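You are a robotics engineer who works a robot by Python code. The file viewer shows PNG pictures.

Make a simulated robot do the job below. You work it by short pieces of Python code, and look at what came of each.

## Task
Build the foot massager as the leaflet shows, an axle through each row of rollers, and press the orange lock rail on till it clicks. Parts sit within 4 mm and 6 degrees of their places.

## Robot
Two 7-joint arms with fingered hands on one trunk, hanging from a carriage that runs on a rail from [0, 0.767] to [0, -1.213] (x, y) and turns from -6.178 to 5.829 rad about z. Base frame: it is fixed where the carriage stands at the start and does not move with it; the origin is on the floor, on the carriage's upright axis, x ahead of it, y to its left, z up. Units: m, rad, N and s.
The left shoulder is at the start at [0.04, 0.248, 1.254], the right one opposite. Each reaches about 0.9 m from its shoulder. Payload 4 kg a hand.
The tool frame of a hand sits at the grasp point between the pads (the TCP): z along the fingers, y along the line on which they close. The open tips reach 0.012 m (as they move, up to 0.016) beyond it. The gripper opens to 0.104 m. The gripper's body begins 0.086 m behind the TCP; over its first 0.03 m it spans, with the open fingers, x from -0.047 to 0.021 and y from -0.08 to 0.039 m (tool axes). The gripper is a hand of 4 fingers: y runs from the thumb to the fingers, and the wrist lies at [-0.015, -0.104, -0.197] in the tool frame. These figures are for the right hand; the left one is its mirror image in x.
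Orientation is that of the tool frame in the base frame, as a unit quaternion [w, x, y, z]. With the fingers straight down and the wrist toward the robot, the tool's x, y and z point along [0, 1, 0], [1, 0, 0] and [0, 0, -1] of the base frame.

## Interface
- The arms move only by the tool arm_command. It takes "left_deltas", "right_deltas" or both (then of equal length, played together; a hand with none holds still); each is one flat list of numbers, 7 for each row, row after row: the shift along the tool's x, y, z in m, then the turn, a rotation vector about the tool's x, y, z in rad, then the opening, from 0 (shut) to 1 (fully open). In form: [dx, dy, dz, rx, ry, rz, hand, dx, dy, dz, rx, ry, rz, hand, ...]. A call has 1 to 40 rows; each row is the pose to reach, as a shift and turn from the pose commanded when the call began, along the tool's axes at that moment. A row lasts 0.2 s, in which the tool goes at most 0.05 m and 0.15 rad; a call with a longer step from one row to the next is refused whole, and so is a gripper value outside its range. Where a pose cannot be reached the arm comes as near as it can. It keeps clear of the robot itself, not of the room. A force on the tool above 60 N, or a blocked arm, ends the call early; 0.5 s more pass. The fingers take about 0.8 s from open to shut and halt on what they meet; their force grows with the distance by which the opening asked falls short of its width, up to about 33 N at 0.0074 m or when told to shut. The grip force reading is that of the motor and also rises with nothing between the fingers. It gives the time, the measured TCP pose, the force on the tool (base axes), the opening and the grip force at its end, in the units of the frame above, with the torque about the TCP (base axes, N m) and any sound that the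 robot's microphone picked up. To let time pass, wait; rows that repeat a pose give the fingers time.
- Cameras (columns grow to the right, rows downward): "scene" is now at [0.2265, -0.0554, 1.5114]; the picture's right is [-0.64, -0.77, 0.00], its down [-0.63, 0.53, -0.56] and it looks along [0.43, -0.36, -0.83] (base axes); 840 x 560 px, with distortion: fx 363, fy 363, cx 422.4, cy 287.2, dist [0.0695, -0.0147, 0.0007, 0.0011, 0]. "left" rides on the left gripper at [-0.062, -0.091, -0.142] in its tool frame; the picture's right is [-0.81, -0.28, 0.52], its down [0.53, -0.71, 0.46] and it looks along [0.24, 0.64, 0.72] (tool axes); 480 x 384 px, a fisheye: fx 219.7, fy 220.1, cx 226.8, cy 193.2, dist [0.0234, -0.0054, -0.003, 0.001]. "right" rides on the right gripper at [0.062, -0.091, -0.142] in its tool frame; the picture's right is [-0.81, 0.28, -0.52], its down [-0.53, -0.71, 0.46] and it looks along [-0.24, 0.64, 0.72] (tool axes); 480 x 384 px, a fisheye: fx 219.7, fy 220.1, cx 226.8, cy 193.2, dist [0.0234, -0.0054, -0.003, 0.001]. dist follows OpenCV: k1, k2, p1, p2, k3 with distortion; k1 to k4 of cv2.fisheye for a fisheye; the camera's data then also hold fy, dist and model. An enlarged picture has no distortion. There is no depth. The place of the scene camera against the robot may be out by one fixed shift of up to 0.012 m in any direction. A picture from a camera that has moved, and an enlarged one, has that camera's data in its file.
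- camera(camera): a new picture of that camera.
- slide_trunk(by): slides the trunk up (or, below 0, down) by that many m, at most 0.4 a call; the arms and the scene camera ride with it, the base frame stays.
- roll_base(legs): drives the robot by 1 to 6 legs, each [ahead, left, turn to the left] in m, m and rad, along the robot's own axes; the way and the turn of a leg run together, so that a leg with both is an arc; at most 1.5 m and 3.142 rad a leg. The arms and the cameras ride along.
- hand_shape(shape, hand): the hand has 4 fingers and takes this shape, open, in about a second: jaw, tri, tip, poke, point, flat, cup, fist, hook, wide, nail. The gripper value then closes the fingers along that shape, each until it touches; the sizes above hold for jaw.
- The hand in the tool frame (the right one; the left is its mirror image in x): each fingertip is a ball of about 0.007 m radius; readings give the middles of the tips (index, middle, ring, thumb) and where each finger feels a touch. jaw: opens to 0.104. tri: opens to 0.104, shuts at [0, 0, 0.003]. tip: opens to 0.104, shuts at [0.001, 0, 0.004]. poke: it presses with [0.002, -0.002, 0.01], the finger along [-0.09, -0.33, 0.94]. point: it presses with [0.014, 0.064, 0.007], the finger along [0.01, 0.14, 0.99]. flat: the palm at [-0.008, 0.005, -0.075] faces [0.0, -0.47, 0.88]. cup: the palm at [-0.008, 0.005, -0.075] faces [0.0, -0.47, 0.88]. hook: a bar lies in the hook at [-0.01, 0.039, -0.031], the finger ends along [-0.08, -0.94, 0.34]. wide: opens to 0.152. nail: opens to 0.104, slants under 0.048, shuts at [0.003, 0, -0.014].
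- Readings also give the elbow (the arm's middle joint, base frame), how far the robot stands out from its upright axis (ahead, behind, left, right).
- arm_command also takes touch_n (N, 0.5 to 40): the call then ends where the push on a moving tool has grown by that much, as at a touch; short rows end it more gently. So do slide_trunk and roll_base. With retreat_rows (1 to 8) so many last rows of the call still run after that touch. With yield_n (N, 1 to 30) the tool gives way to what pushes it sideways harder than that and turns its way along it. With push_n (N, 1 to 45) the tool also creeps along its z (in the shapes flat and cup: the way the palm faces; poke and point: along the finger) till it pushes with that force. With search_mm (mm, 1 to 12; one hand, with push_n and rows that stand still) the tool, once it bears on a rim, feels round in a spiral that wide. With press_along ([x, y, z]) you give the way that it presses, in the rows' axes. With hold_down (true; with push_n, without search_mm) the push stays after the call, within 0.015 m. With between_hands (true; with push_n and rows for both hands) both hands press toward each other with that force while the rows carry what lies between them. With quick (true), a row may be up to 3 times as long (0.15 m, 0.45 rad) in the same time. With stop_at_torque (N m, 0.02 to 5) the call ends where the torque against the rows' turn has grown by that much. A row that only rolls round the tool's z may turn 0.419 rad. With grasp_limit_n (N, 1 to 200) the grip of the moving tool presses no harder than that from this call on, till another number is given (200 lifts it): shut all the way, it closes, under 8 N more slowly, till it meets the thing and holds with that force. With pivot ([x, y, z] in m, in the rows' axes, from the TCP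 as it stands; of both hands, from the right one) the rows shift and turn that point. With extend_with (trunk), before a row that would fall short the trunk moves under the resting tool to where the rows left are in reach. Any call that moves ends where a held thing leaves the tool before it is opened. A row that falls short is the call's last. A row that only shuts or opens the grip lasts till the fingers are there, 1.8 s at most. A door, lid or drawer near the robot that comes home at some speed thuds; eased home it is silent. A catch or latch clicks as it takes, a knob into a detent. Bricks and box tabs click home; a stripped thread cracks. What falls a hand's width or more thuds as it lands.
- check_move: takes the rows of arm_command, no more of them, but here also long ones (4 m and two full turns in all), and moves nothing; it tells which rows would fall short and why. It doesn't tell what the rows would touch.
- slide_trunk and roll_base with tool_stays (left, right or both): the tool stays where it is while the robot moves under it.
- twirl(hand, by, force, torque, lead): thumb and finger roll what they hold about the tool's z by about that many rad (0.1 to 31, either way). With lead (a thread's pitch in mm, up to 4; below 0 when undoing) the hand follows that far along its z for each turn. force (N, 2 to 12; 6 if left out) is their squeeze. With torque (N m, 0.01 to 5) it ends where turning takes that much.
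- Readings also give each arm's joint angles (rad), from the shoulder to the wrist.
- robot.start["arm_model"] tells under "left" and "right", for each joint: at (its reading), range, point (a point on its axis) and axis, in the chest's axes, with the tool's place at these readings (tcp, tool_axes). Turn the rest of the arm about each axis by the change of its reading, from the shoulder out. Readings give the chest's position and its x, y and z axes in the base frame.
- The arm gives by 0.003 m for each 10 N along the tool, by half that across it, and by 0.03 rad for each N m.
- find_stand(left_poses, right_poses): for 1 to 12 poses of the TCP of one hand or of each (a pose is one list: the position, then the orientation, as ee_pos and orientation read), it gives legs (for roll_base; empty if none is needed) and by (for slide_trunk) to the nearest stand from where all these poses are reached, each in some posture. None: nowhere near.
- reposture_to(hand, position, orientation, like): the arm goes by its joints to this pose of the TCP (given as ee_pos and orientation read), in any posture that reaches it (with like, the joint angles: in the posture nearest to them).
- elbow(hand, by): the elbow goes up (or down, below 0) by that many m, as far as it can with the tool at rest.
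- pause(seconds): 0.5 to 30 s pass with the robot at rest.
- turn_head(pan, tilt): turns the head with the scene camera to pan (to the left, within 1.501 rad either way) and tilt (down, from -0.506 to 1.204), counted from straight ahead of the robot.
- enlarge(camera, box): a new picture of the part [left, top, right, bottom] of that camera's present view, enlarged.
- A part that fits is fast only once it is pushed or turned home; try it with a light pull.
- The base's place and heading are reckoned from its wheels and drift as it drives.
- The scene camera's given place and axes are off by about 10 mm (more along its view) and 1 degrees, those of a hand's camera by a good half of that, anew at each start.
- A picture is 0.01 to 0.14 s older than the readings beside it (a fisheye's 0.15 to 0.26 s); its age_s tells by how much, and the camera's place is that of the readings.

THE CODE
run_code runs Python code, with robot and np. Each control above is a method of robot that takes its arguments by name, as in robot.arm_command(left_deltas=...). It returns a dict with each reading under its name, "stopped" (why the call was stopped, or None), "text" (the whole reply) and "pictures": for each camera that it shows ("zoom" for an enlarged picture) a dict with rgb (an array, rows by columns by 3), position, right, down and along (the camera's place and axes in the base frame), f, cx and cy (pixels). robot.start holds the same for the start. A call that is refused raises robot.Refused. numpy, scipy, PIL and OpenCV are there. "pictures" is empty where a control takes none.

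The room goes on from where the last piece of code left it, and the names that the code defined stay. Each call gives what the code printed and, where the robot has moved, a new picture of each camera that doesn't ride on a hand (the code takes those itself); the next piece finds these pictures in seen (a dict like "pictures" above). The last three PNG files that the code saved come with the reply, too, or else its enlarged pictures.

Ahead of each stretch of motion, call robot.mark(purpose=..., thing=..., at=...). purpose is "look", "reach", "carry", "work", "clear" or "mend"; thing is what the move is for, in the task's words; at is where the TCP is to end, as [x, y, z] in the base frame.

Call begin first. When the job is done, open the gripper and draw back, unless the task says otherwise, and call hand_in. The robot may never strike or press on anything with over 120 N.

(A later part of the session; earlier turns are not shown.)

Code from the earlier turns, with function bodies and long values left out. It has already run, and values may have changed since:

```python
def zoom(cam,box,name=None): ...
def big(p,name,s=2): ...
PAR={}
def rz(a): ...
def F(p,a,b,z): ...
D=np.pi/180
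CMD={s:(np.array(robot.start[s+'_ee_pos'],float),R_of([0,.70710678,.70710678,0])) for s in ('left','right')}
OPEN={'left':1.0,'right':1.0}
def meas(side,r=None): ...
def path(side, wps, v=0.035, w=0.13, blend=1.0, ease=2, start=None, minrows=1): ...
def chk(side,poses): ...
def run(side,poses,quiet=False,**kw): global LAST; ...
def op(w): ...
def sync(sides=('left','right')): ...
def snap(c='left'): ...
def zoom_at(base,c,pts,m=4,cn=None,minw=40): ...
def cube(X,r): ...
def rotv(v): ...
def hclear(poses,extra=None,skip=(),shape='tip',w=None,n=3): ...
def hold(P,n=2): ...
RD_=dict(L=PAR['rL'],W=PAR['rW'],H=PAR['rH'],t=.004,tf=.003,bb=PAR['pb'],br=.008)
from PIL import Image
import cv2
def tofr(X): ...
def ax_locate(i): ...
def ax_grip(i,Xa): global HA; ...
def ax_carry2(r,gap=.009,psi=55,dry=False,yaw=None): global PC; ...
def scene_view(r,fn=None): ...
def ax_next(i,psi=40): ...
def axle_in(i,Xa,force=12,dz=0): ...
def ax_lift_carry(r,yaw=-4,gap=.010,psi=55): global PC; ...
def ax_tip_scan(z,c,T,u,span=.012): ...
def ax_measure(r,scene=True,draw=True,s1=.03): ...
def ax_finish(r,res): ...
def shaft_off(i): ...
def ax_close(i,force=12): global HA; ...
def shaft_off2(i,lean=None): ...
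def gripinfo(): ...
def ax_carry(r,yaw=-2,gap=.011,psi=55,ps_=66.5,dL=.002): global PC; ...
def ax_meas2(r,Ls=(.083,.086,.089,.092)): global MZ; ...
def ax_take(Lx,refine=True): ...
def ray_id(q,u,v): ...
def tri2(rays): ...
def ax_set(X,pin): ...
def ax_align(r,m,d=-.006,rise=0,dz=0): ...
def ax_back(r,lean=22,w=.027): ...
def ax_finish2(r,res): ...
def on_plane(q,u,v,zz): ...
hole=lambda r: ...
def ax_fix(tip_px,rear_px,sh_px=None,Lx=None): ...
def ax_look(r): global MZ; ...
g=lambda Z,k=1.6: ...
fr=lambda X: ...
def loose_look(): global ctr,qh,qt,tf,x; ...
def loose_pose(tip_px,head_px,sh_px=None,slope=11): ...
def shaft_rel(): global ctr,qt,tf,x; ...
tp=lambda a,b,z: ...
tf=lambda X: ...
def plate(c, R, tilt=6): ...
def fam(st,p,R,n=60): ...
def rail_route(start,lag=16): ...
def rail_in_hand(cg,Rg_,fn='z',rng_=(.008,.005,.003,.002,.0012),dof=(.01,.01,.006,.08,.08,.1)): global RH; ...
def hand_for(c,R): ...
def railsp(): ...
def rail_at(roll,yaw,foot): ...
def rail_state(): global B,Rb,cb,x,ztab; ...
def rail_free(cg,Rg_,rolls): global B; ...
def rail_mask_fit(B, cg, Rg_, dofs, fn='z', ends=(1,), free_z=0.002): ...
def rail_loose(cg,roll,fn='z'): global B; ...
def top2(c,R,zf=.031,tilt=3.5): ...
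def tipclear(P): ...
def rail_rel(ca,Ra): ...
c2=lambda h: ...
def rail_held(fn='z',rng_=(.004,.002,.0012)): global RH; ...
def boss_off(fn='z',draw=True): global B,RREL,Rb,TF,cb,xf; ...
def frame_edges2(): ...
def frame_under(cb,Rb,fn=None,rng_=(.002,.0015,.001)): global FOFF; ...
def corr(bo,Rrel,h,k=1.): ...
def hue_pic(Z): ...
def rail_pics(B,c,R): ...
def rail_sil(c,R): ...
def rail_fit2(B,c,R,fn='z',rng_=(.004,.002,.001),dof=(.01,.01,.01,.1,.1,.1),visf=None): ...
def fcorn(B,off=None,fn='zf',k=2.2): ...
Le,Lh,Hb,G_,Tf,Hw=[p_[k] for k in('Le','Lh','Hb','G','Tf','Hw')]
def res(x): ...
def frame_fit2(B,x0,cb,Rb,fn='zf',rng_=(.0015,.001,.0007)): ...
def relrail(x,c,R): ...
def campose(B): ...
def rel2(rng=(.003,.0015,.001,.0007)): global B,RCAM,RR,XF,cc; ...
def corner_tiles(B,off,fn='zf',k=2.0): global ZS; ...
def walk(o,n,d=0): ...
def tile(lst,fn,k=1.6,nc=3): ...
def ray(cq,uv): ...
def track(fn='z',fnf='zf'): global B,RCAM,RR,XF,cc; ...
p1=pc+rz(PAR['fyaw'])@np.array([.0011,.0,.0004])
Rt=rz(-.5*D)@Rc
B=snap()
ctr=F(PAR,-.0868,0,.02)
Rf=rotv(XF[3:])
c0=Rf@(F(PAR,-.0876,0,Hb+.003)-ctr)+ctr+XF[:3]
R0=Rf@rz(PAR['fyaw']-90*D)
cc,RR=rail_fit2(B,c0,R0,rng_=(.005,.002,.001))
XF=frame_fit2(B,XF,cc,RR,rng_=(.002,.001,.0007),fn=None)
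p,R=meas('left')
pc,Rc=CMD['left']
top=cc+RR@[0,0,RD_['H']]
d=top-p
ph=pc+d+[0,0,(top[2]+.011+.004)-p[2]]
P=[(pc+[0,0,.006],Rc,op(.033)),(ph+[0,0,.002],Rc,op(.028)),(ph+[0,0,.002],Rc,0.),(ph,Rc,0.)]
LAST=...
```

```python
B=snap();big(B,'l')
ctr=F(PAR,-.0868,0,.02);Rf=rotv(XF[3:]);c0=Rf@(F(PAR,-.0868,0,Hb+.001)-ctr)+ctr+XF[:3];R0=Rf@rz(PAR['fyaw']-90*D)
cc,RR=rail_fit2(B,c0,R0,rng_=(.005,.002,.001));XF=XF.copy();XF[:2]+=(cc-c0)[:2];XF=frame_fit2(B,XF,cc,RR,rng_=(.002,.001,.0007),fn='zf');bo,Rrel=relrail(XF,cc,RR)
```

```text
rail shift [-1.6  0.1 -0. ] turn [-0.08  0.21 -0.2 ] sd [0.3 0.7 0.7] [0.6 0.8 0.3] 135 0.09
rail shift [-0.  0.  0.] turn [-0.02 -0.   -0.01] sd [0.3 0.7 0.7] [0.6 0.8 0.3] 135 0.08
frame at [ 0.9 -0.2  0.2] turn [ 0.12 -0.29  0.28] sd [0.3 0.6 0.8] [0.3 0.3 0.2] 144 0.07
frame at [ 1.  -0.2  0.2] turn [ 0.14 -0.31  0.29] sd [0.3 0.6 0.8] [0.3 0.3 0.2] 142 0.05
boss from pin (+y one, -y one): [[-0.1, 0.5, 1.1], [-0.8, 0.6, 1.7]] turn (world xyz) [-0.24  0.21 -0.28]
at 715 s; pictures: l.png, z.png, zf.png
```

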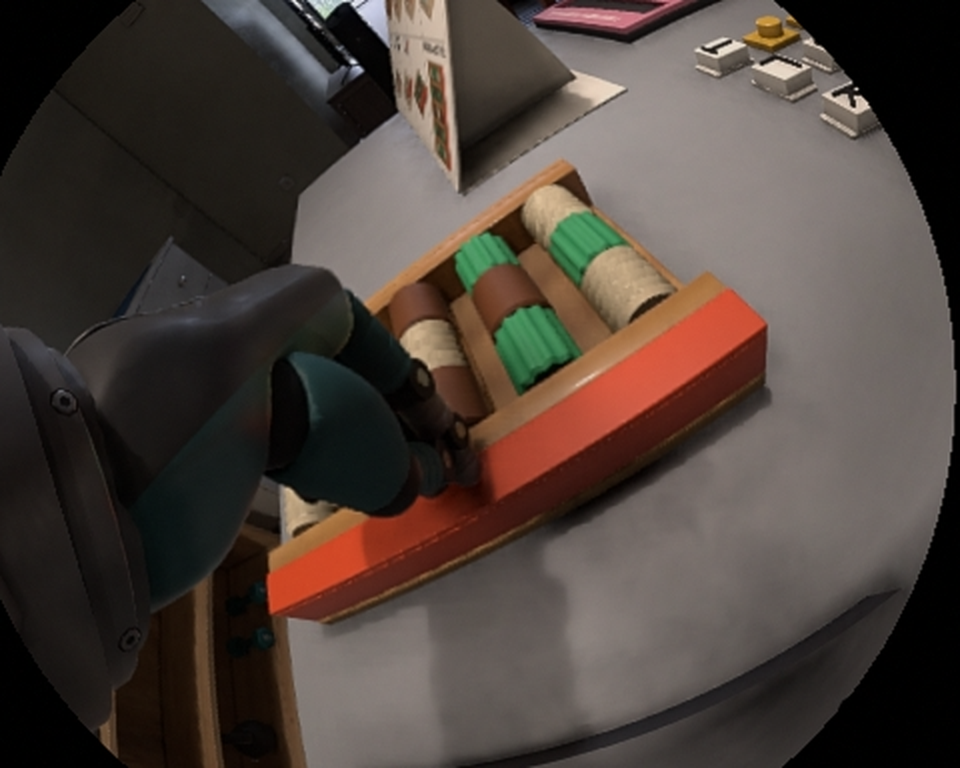

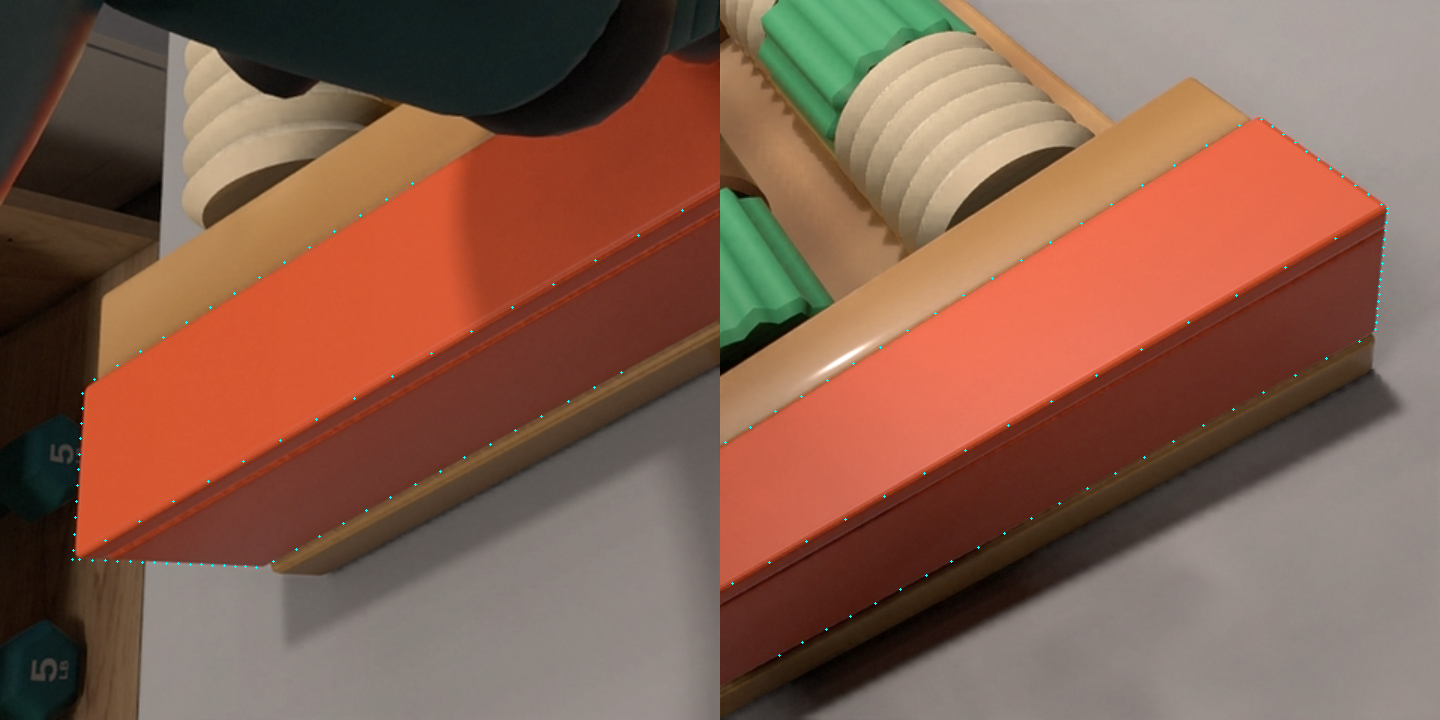

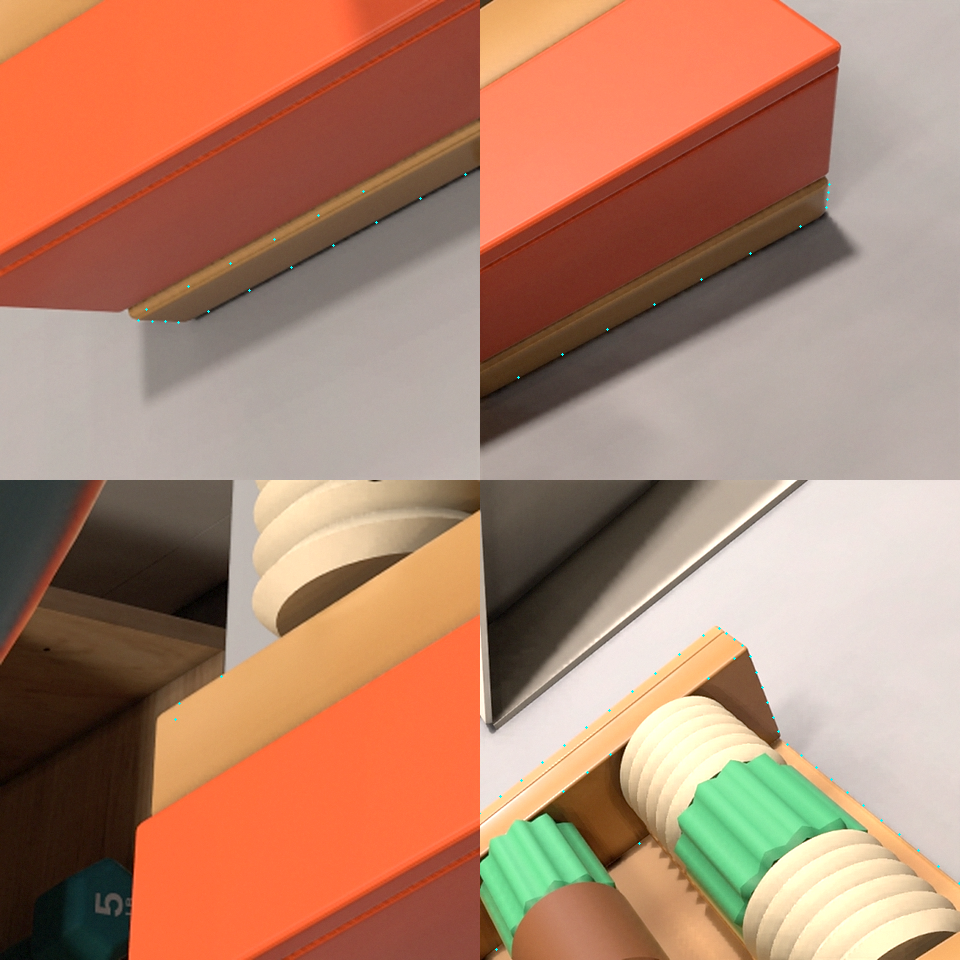

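```python
ims=[]
for s_ in (1,-1):
    Z=zoom_at(B,'left',cube(F(PAR,-.0985,s_*Lh,Hb)+XF[:3],.005),m=0,minw=20);ims.append(cv2.resize(g(Z,2.2),(700,700),interpolation=cv2.INTER_CUBIC));print(Z['f'])
Image.fromarray(np.hstack(ims)).save('z.png')
S_=robot.camera(camera='scene')['pictures']['scene'];Zs_=robot.enlarge(camera='scene',box=[110,385,200,465])['pictures']['zoom'];Image.fromarray(g(Zs_,1.6)).save('zs.png')
```

```text
1790.6
1790.6
at 715 s; pictures: z.png, zs.png
```

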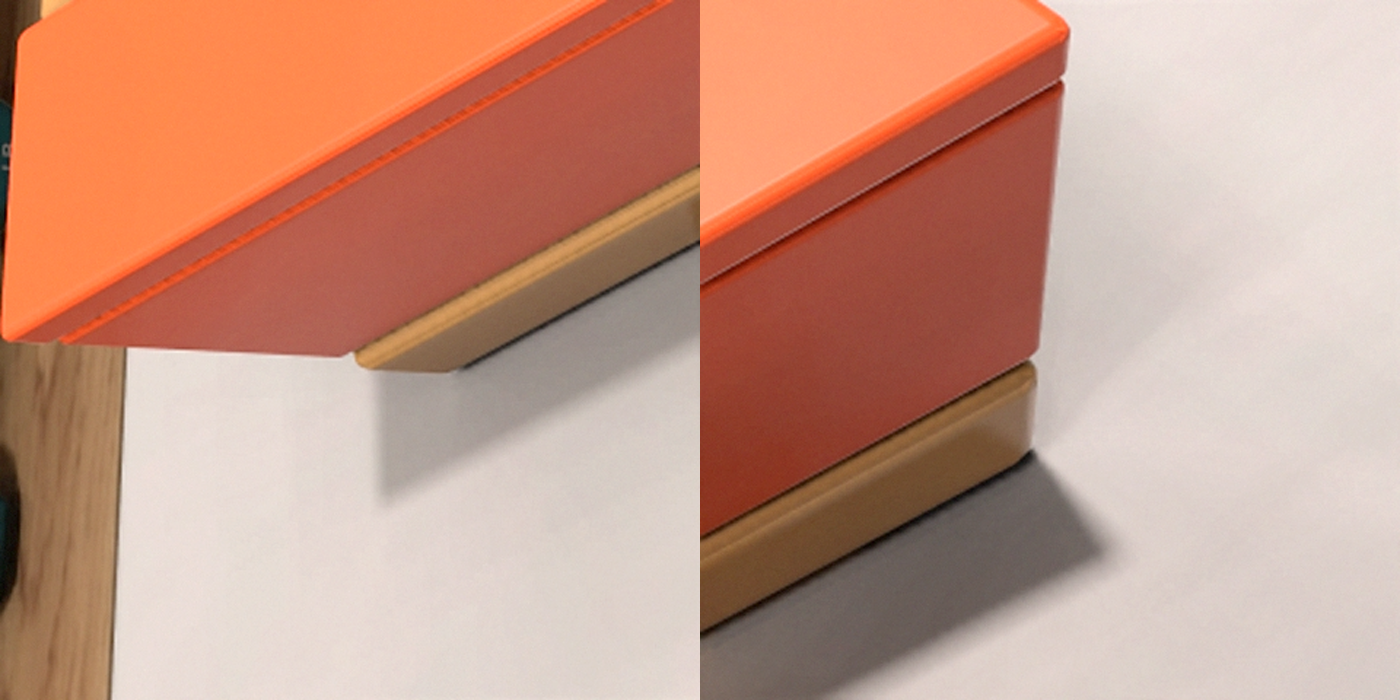

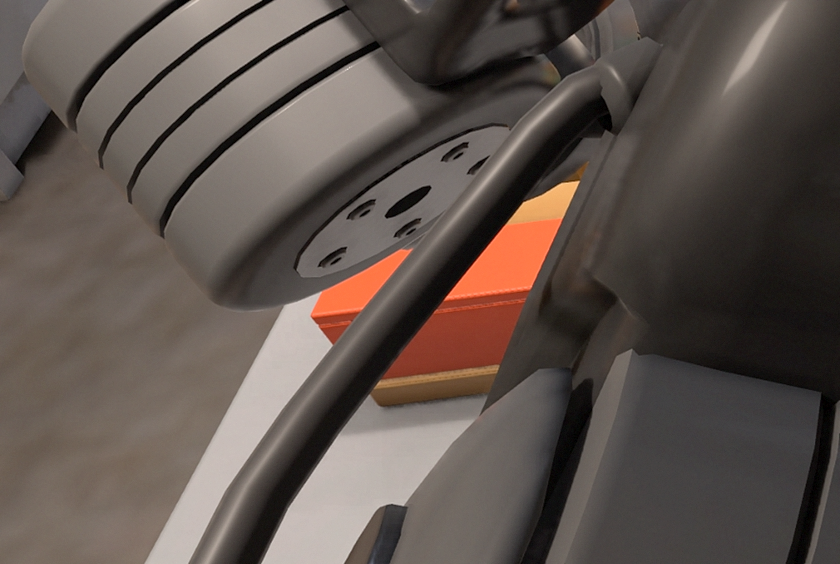

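```python
p,R=meas('left');Rg=rotv(np.array([0,-18*D,0]))@hand_for(np.zeros(3),rz(PAR['fyaw']-90*D))[1]
Rg=rz(PAR['fyaw'])@rotv(np.array([0,-18*D,0]))@np.array([[0,1,0],[1,0,0],[0,0,-1.]])
off=np.array([.002,0,0])
fing=F(PAR,-.0749+.0038,0,Hw+.0073)+off
pg=fing-Rg@np.array([0,.011+.007,.004]);print(pg,p,'thumb',tofr(pg+Rg@[0,-.019,.003]-off))
pa=pg+[0,0,.014]
P=hold(path('left',[(p+[0,0,.016],R,0.),(pa+[0,0,.006],Rg,op(.031)),(pa+[0,0,.004],Rg,op(.031))],v=.012,w=.1,blend=.6),1)
print(len(P),hclear(P[3:],shape='tri',w=.031,n=4));print(chk('left',P))
```

```text
[ 0.61726991 -0.32169179  0.79999716] [ 0.6251 -0.3209  0.8046] thumb [-1.06598108e-01 -6.26447963e-17  4.04678832e-02]
7 [(16, 'r31', 0, 0), (18, 'nearwall', 2, 0), (34, 'r21', 0, 14), (34, 'r41', 0, 17)]
every row is in reach
left fingertips at the last pose, as now bent (base frame): [[0.609, -0.328, 0.805], [0.612, -0.311, 0.806], [0.586, -0.296, 0.868], [0.615, -0.321, 0.808]]
at 715 s; pictures: scene
```

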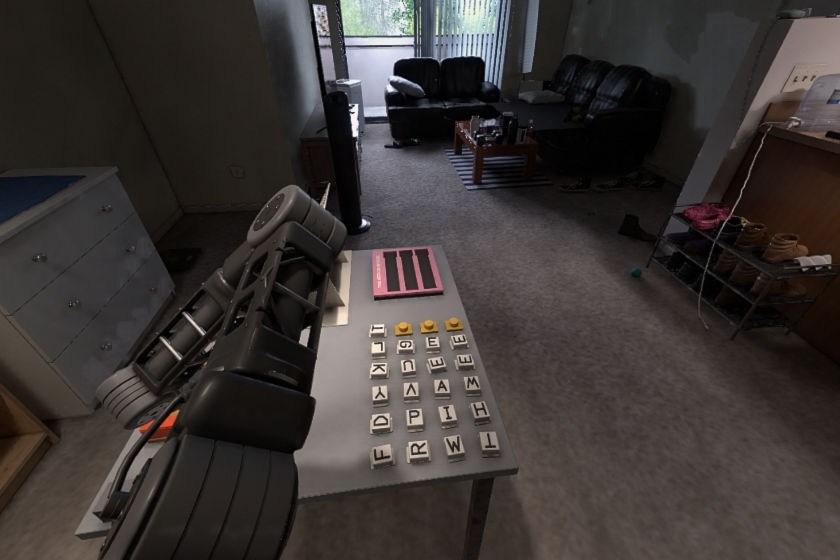

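```python
r_=robot.check_move(left_deltas=[0,0,0,0,0,0,0]);print(r_['text'])
tips=np.array(eval(r_['text'].split('(base frame):')[1].split('\n')[0]));ft=np.array(LAST['left_fingertips'])
dp=(tips-(p+ft@R.T))[[0,1,3]].mean(0);print(dp*1000,((tips-(p+ft@R.T))*1000).round(1))
CMD['left']=(p+dp,R)
P=hold(path('left',[(p+dp*[1,1,0]+[0,0,.009],R,0.),(pa+[0,0,.006],Rg,op(.031)),(pa+[0,0,.002],Rg,op(.031))],v=.012,w=.1,blend=.6),1)
print([(np.round(q[0],4).tolist(),round(q[2],2)) for q in P])
robot.mark(purpose='reach',thing='orange lock rail (light pull)',at=pg.tolist())
run('left',P)
B=snap();big(B,'l')
```

```text
every row is in reach
left fingertips at the last pose, as now bent (base frame): [[0.616, -0.327, 0.792], [0.62, -0.31, 0.792], [0.612, -0.297, 0.859], [0.623, -0.32, 0.794]]
[ -5.9965022    1.20709238 -11.46613378] [[ -6.1   0.7 -11.2]
 [ -6.    1.9 -11.3]
 [ -5.9  -0.5 -10.4]
 [ -5.9   1.  -11.9]]
[([0.6191, -0.3197, 0.7993], 0.0), ([0.6191, -0.3197, 0.8105], 0.0), ([0.6186, -0.3202, 0.8153], 0.08), ([0.618, -0.3209, 0.8174], 0.18), ([0.6174, -0.3215, 0.8187], 0.28), ([0.6173, -0.3217, 0.816], 0.3), ([0.6173, -0.3217, 0.816], 0.3)]
t716.8 stop=None pos=[ 0.6177 -0.3218  0.8161] err=[ 0.4 -0.1  0.1] rerr=[ 0.3  0.6 -0.1] F=[0.5, 0.3, 0.2] w=0.0302 g=0.1 q=[2.541, 1.349, 1.309, 2.182, 2.635, 1.524, 0.745] el=[0.5725, -0.56, 1.2003] chest=[0.0006, -0.5153, 1.1592]
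    ["left joints allow a turn about the tool's z of: [6.283, -0.349]"]
at 717 s; pictures: scene, l.png
```

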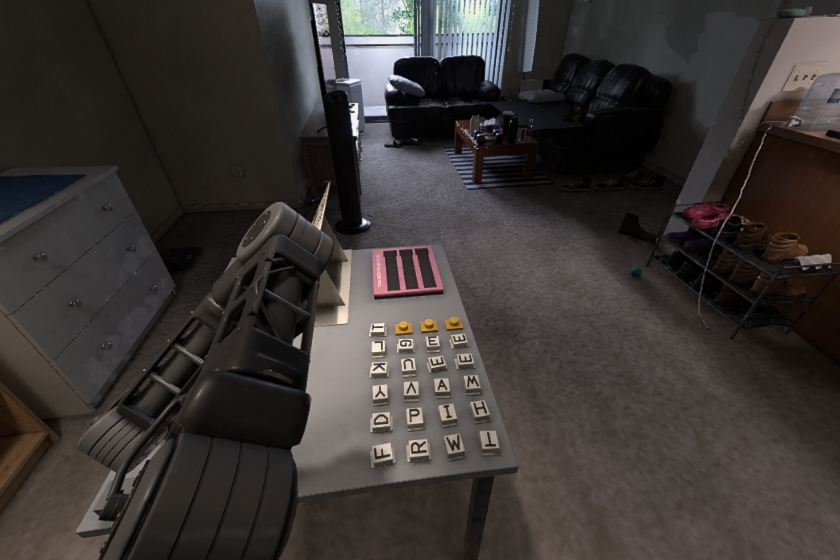

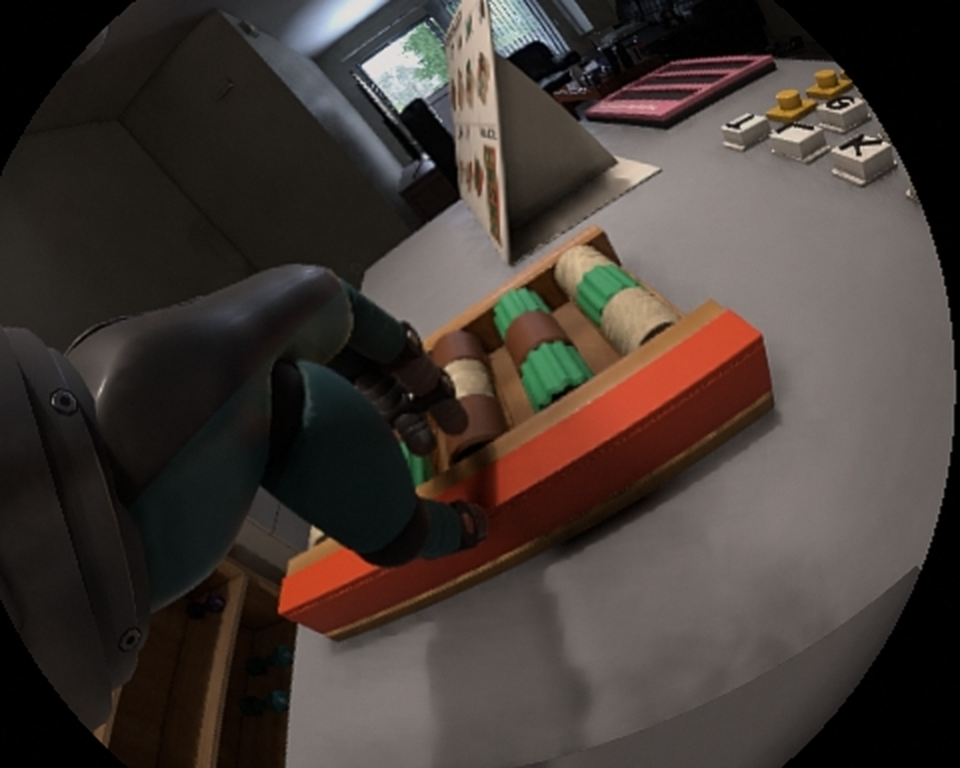

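```python
def seat(fn='z',fnf=None):
    global B,cc,RR,XF
    B=snap();ctr=F(PAR,-.0868,0,.02);Rf=rotv(XF[3:]);c0=Rf@(F(PAR,-.0872,0.0005,Hb+.0013)-ctr)+ctr+XF[:3];R0=Rf@rz(PAR['fyaw']-90*D)
    cc,RR=rail_fit2(B,c0,R0,rng_=(.004,.002,.001),fn=fn);XF=XF.copy();XF[:3]+=(cc-c0);XF=frame_fit2(B,XF,cc,RR,rng_=(.002,.001,.0007),fn=fnf);return relrail(XF,cc,RR)
bo,Rrel=seat(fn=None)
def corners(fn='z'):
    ims=[]
    for s_ in (1,-1):
        Z=zoom_at(B,'left',cube(F(PAR,-.0985,s_*Lh,Hb)+XF[:3],.005),m=0,minw=20);ims.append(cv2.resize(g(Z,2.2),(700,700),interpolation=cv2.INTER_CUBIC))
    Image.fromarray(np.hstack(ims)).save(fn+'.png')
corners()
p,R=meas('left');print(LAST['left_fingertips'],[(tofr(p+R@t-XF[:3])*1000).round(1).tolist() for t in np.array(LAST['left_fingertips'])])
```

```text
rail shift [ 1.  -0.1  1.6] turn [-0.27 -0.37 -0.45] sd [0.4 0.7 0.5] [0.5 1.1 0.4] 132 0.08
rail shift [-0.  0.  0.] turn [-0.01 -0.04 -0.02] sd [0.4 0.7 0.5] [0.4 1.1 0.4] 132 0.08
frame at [2.1 0.5 2.1] turn [-0.14 -0.33 -0.17] sd [0.4 0.8 0.6] [0.3 0.2 0.3] 125 0.06
frame at [2.  0.5 2. ] turn [-0.22 -0.37 -0.16] sd [0.5 0.8 0.6] [0.3 0.2 0.3] 117 0.07
boss from pin (+y one, -y one): [[-0.4, -0.2, 1.1], [-0.4, -0.2, 1.0]] turn (world xyz) [ 0.07 -0.34 -0.02]
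[[-0.0089, 0.0231, 0.0035], [0.0095, 0.0226, 0.0024], [0.0249, -0.0067, -0.0558], [0.0001, -0.0239, 0.0026]] [[-66.0, -9.6, 66.8], [-66.8, 8.8, 67.8], [-112.1, 24.1, 114.6], [-111.1, -0.4, 53.7]]
at 717 s; pictures: z.png
```

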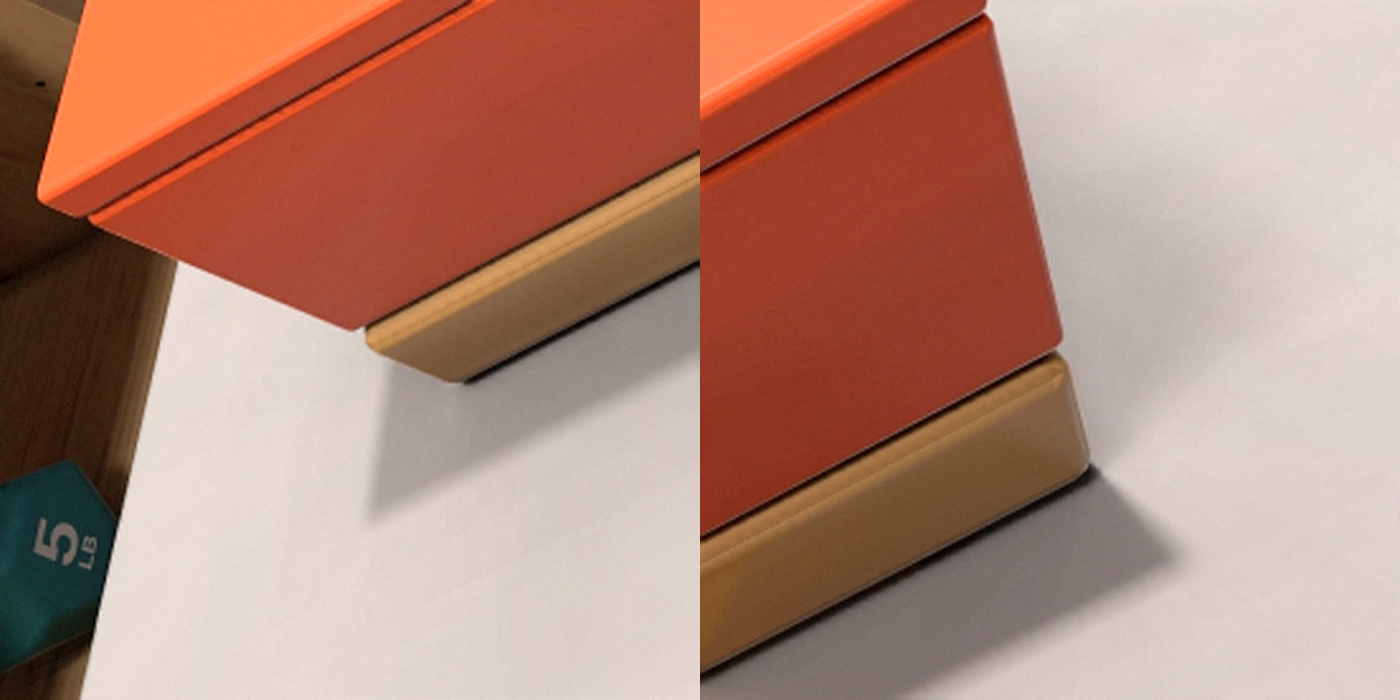

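```python
pc,Rc=CMD['left']
robot.mark(purpose='reach',thing='orange lock rail (light pull)',at=(pc-[0,0,.016]).tolist())
P=[(pc-[0,0,z_],Rc,op(.031)) for z_ in (.005,.010,.0135,.015,.0162,.0174,.0186,.0198)]
run('left',P,touch_n=2)
p,R=meas('left');print([(tofr(p+R@t-XF[:3])*1000).round(1).tolist() for t in np.array(LAST['left_fingertips'])])
def true_cmd():
    p,R=meas('left');r_=robot.check_move(left_deltas=[0,0,0,0,0,0,OPEN['left']]);tips=np.array(eval(r_['text'].split('(base frame):')[1].split('\n')[0]));ft=np.array(LAST['left_fingertips'])
    dp=(tips-(p+ft@R.T))[[0,1,3]].mean(0);print('cmd-meas',(dp*1000).round(1));return p+dp,R
true_cmd()
pc,Rc=CMD['left']
run('left',[(pc+[0,0,.0005],Rc,0.),(pc+[0,0,.001],Rc,0.),(pc+[0,0,.001],Rc,0.),(pc+[0,0,.001],Rc,0.),(pc+[0,0,.001],Rc,0.)],grasp_limit_n=6)
print([l for l in LAST['text'].split('\n') if 'left' in l and ('force' in l or 'tips' in l)])
p,R=meas('left');print([(tofr(p+R@t-XF[:3])*1000).round(1).tolist() for t in np.array(LAST['left_fingertips'])])
B=snap();Z=zoom('left',[190,190,270,290]);Image.fromarray(cv2.resize(g(Z,3),None,fx=2,fy=2)).save('z.png')
```

```text
!! ended short stopped in row 8 (left hand): the force on the tool changed by as much as was asked; the commanded pose now lies on the row's line, as far along as the tool got [-0.9 -0.1  3. ]
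t719.3 stop=stopped in row 8 (left hand): the force on the tool changed by as much as was asked; the commanded pose now lies on the row's line, as far along as the tool got pos=[ 0.6164 -0.3218  0.7992] err=[0. 0. 0.] rerr=[0. 0. 0.] F=[-1.4, 0.9, 0.1] w=0.0304 g=0.0 q=[2.559, 1.388, 1.33, 2.15, 2.663, 1.515, 0.717] el=[0.5735, -0.5497, 1.1858] chest=[0.0006, -0.5151, 1.1592]
    ['left_touch: [-, [0.0087, 0.0196, 0.0121], -, -]', "left joints allow a turn about the tool's z of: [6.283, -0.349]", "stopped in row 8 (left hand): the force on the tool changed by as much as was asked; the commanded pose now lies on the row's line, as far along as the tool got"]
[[-67.2, -9.5, 49.9], [-68.7, 7.3, 49.4], [-113.5, 24.0, 97.7], [-112.4, -0.5, 36.8]]
cmd-meas [ 1.   0.2 -1.5]
t721.4 stop=None pos=[ 0.6196 -0.3217  0.8028] err=[3.2 0.1 2.6] rerr=[ 0.4 -0.6 -0.2] F=[0.2, 0.3, 7.9] w=0.0129 g=6.3 q=[2.557, 1.381, 1.328, 2.155, 2.667, 1.522, 0.716] el=[0.5753, -0.5515, 1.1944] chest=[0.0011, -0.515, 1.1592]
    ['left_touch: [[-0.0084, 0.0071, 0.0098], [0.009, 0.0138, 0.0138], -, [0.0006, -0.0159, 0.0048]]', "left joints allow a turn about the tool's z of: [6.283, -0.349]"]
['left_wrist_force: [0.2, 0.3, 7.9]', 'left_mean force: [2.37, 0.9, 7.75]', 'left_finger_force: 6.3', 'left_fingertips: [[-0.0082, 0.0086, 0.0031], [0.0081, 0.0148, 0.0063], [0.0249, -0.0067, -0.0558], [0.0001, -0.0208, 0.0041]]']
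[[-78.0, -8.8, 49.6], [-71.1, 7.5, 48.7], [-110.7, 23.8, 101.3], [-105.7, -0.3, 39.7]]
at 721 s; pictures: scene, z.png
```

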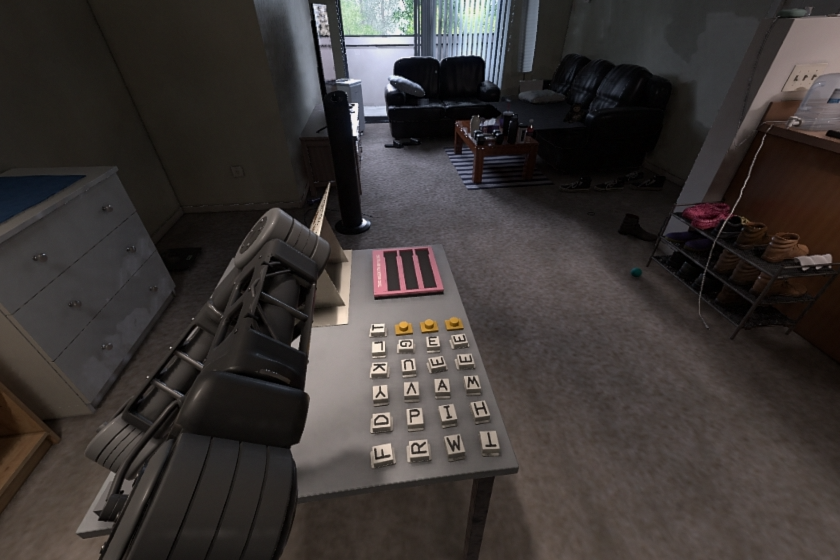

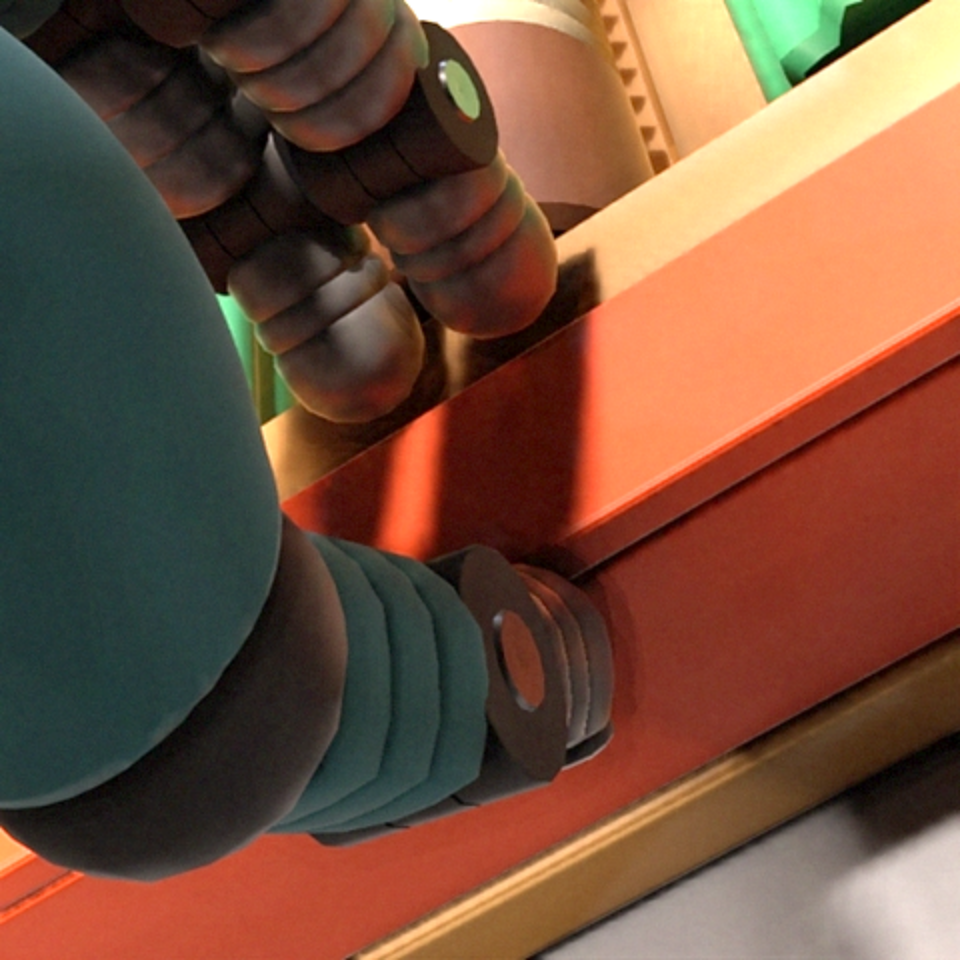

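```python
pc,Rc=CMD['left']
robot.mark(purpose='work',thing='orange lock rail (light pull)',at=(pc+[0,0,.006]).tolist())
P=[(pc+np.array([.0003,0,1])*np.array([i,0,.0009*i]),Rc,0.) for i in range(1,8)];run('left',hold(P,3))
print([l for l in LAST['text'].split('\n') if 'left' in l and ('force' in l or 'tips' in l or 'torque' in l)])
p,R=meas('left');print([(tofr(p+R@t-XF[:3])*1000).round(1).tolist() for t in np.array(LAST['left_fingertips'])])
bo,Rrel=seat(fn=None);corners('zf')
Z=zoom('left',[190,190,270,290]);Image.fromarray(cv2.resize(g(Z,3),None,fx=2,fy=2)).save('z.png')
```

```text
t723.5 stop=None pos=[ 0.6182 -0.322   0.8032] err=[-0.3 -0.2 -3.3] rerr=[0.2 0.  0. ] F=[-1.6, 0.4, -3.0] w=0.0126 g=5.6 q=[2.553, 1.374, 1.325, 2.157, 2.656, 1.511, 0.726] el=[0.5754, -0.554, 1.1919] chest=[0.0002, -0.5152, 1.1592]
    ['left_touch: [[-0.0124, 0.0094, 0.0111], [0.0072, 0.0096, 0.0113], -, [-0.0011, -0.0139, 0.005]]', "left joints allow a turn about the tool's z of: [6.283, -0.349]"]
['left_wrist_force: [-1.6, 0.4, -3.0]', 'left_mean force: [-1.18, 0.9, -2.08]', 'left_torque: [0.01, -0.05, 0.03]', 'left_finger_force: 5.6', 'left_fingertips: [[-0.0082, 0.0086, 0.0031], [0.0086, 0.0114, 0.0055], [0.0248, -0.0044, -0.0652], [-0.0002, -0.0199, 0.0037]]']
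[[-79.4, -9.0, 49.9], [-76.0, 7.8, 48.6], [-112.3, 23.5, 111.5], [-106.4, -1.0, 40.9]]
rail shift [-1.  -1.3 -0.6] turn [ 0.06 -0.05  0.07] sd [0.4 0.7 0.5] [0.4 1.2 0.4] 133 0.08
rail shift [-0.  0. -0.] turn [-0.    0.01 -0.  ] sd [0.5 0.7 0.5] [0.4 1.2 0.4] 133 0.08
frame at [ 1.4 -1.1  1.4] turn [-0.11 -0.16  0.23] sd [0.4 0.8 0.6] [0.3 0.2 0.2] 131 0.05
frame at [ 1.2 -0.   1.8] turn [-0.19 -0.07 -0.12] sd [0.4 0.8 0.5] [0.2 0.2 0.3] 126 0.05
boss from pin (+y one, -y one): [[-0.5, -0.3, 0.9], [-0.5, -0.2, 0.9]] turn (world xyz) [ 0.03 -0.34  0.02]
at 724 s; pictures: scene, zf.png, z.png
```

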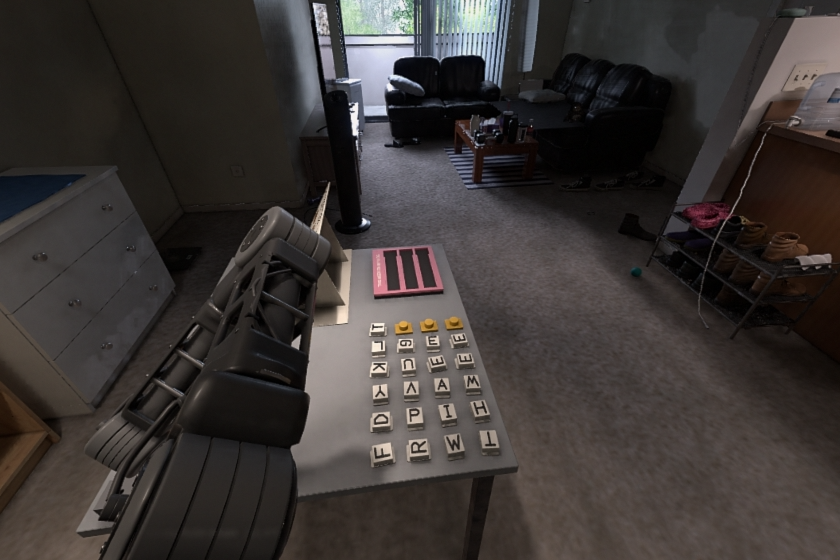

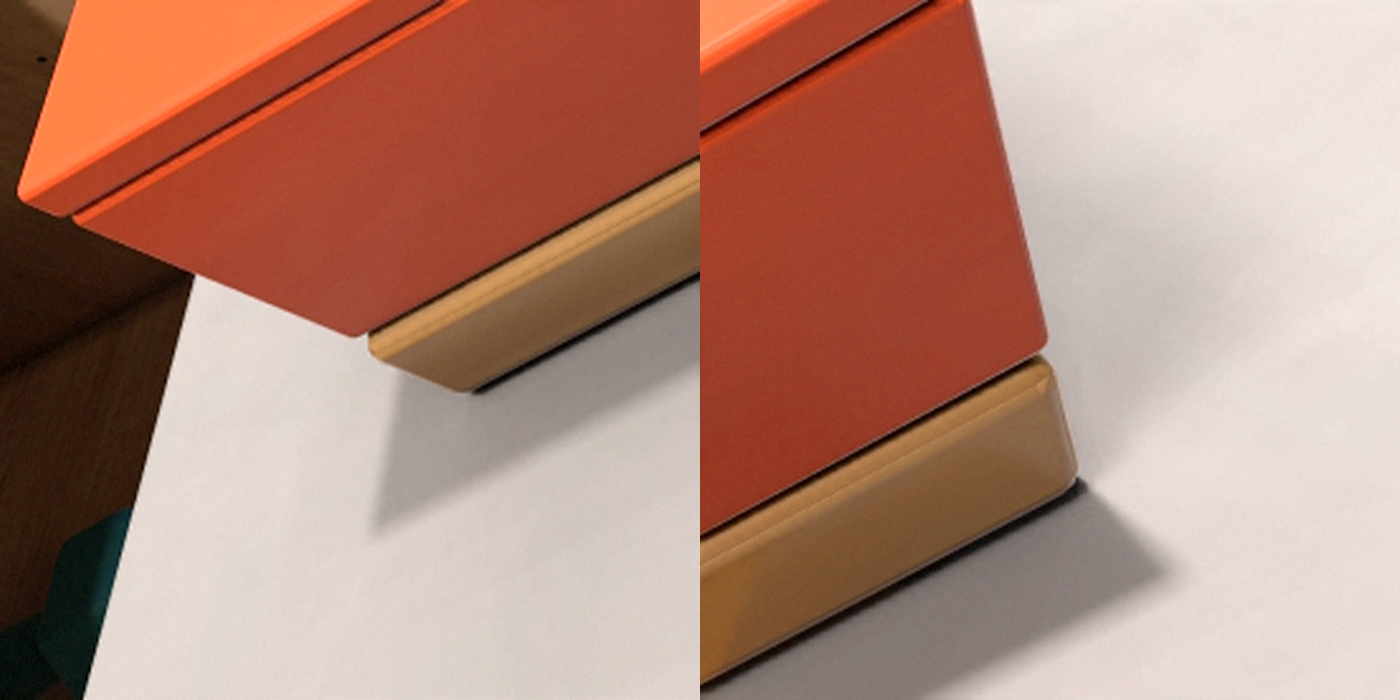

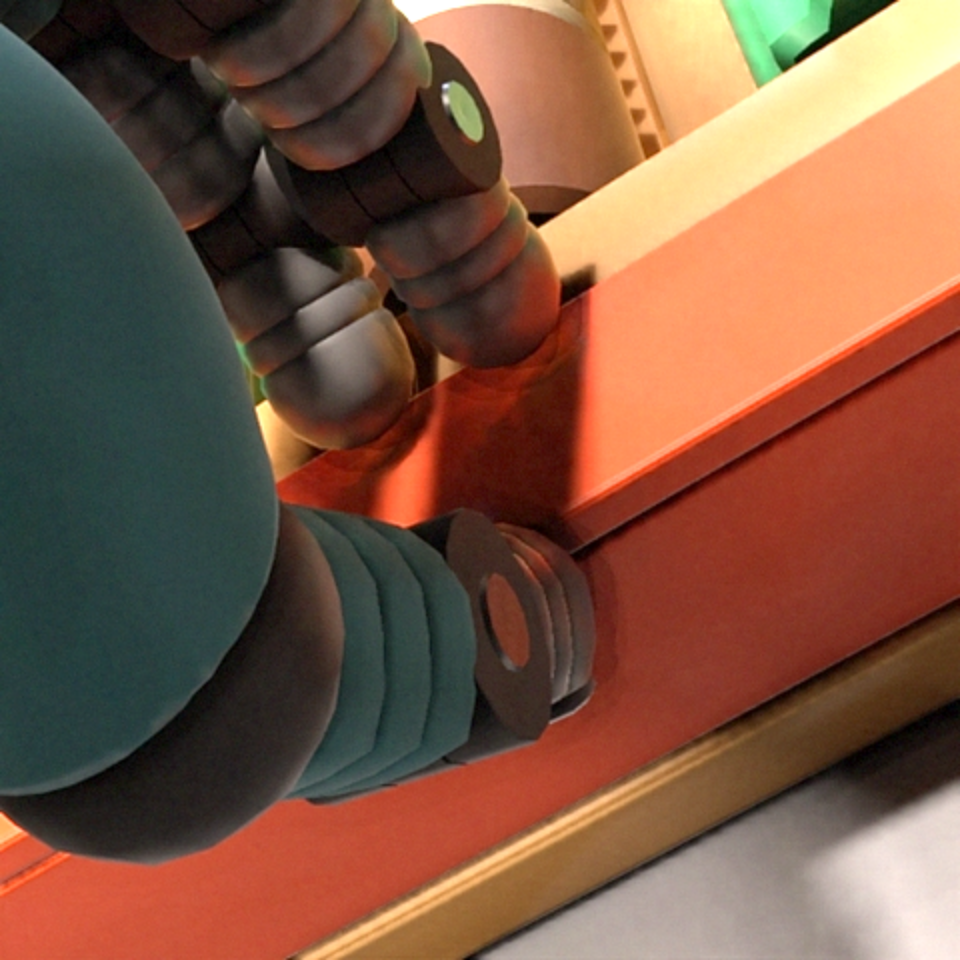

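```python
pc,Rc=CMD['left'];Rend=np.array([[0,1,0],[1,0,0],[0,0,-1.]])@rotv(np.array([-8*D,0,0]));print(Rend[:,2])
pend=np.array([.555,-.20,.975])
P=[(pc,Rc,op(.034)),(pc+[0,0,.003],Rc,op(.04))]
P+=path('left',[(pc+[0,0,.05],Rc,.6),(pend,Rend,1.)],v=.03,w=.1,blend=.8,start=P[-1])
print(len(P),hclear(P[1:],shape='tri',n=4));print(chk('left',P))
```

```text
[ 0.1391731   0.         -0.99026807]
11 [(8, 'r31', 0, 0), (11, 'nearwall', 0, 17), (28, 'base', 0, 4), (29, 'r21', 0, 14)]
every row is in reach
left fingertips at the last pose, as now bent (base frame): [[0.565, -0.208, 0.972], [0.568, -0.191, 0.97], [0.542, -0.175, 1.037], [0.537, -0.2, 0.968]]
at 724 s; pictures: scene
```

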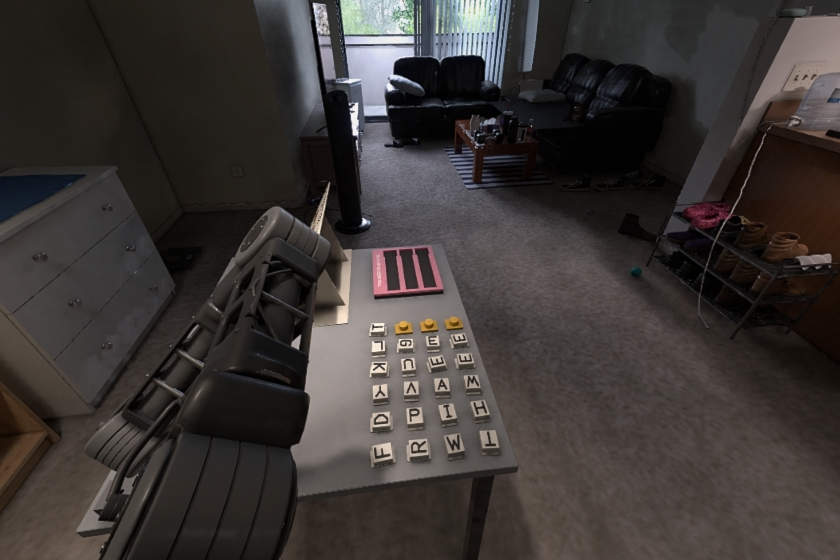

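```python
robot.mark(purpose='clear',thing='orange lock rail',at=pend.tolist())
run('left',P,grasp_limit_n=200)
B=snap();big(B,'l')
Z=zoom_at(B,'left',np.array([F(PAR,a,b,z_) for a in(-.11,.09) for b in(-.145,.145) for z_ in(0,.05)]),m=2);Image.fromarray(cv2.resize(g(Z,1.3),None,fx=2,fy=2,interpolation=cv2.INTER_CUBIC)).save('z.png')
```

```text
t726.8 stop=None pos=[ 0.5562 -0.2002  0.9725] err=[ 1.2 -0.2 -2.5] rerr=[0.1 0.1 0. ] F=[0.6, -1.1, 0.3] w=0.0989 g=0.2 q=[2.26, 1.587, 0.89, 2.049, 2.299, 1.925, 1.185] el=[0.572, -0.5068, 1.155] chest=[0.0006, -0.5153, 1.1592]
    ["left joints allow a turn about the tool's z of: [0.0, -1.571]"]
at 727 s; pictures: scene, l.png, z.png
```

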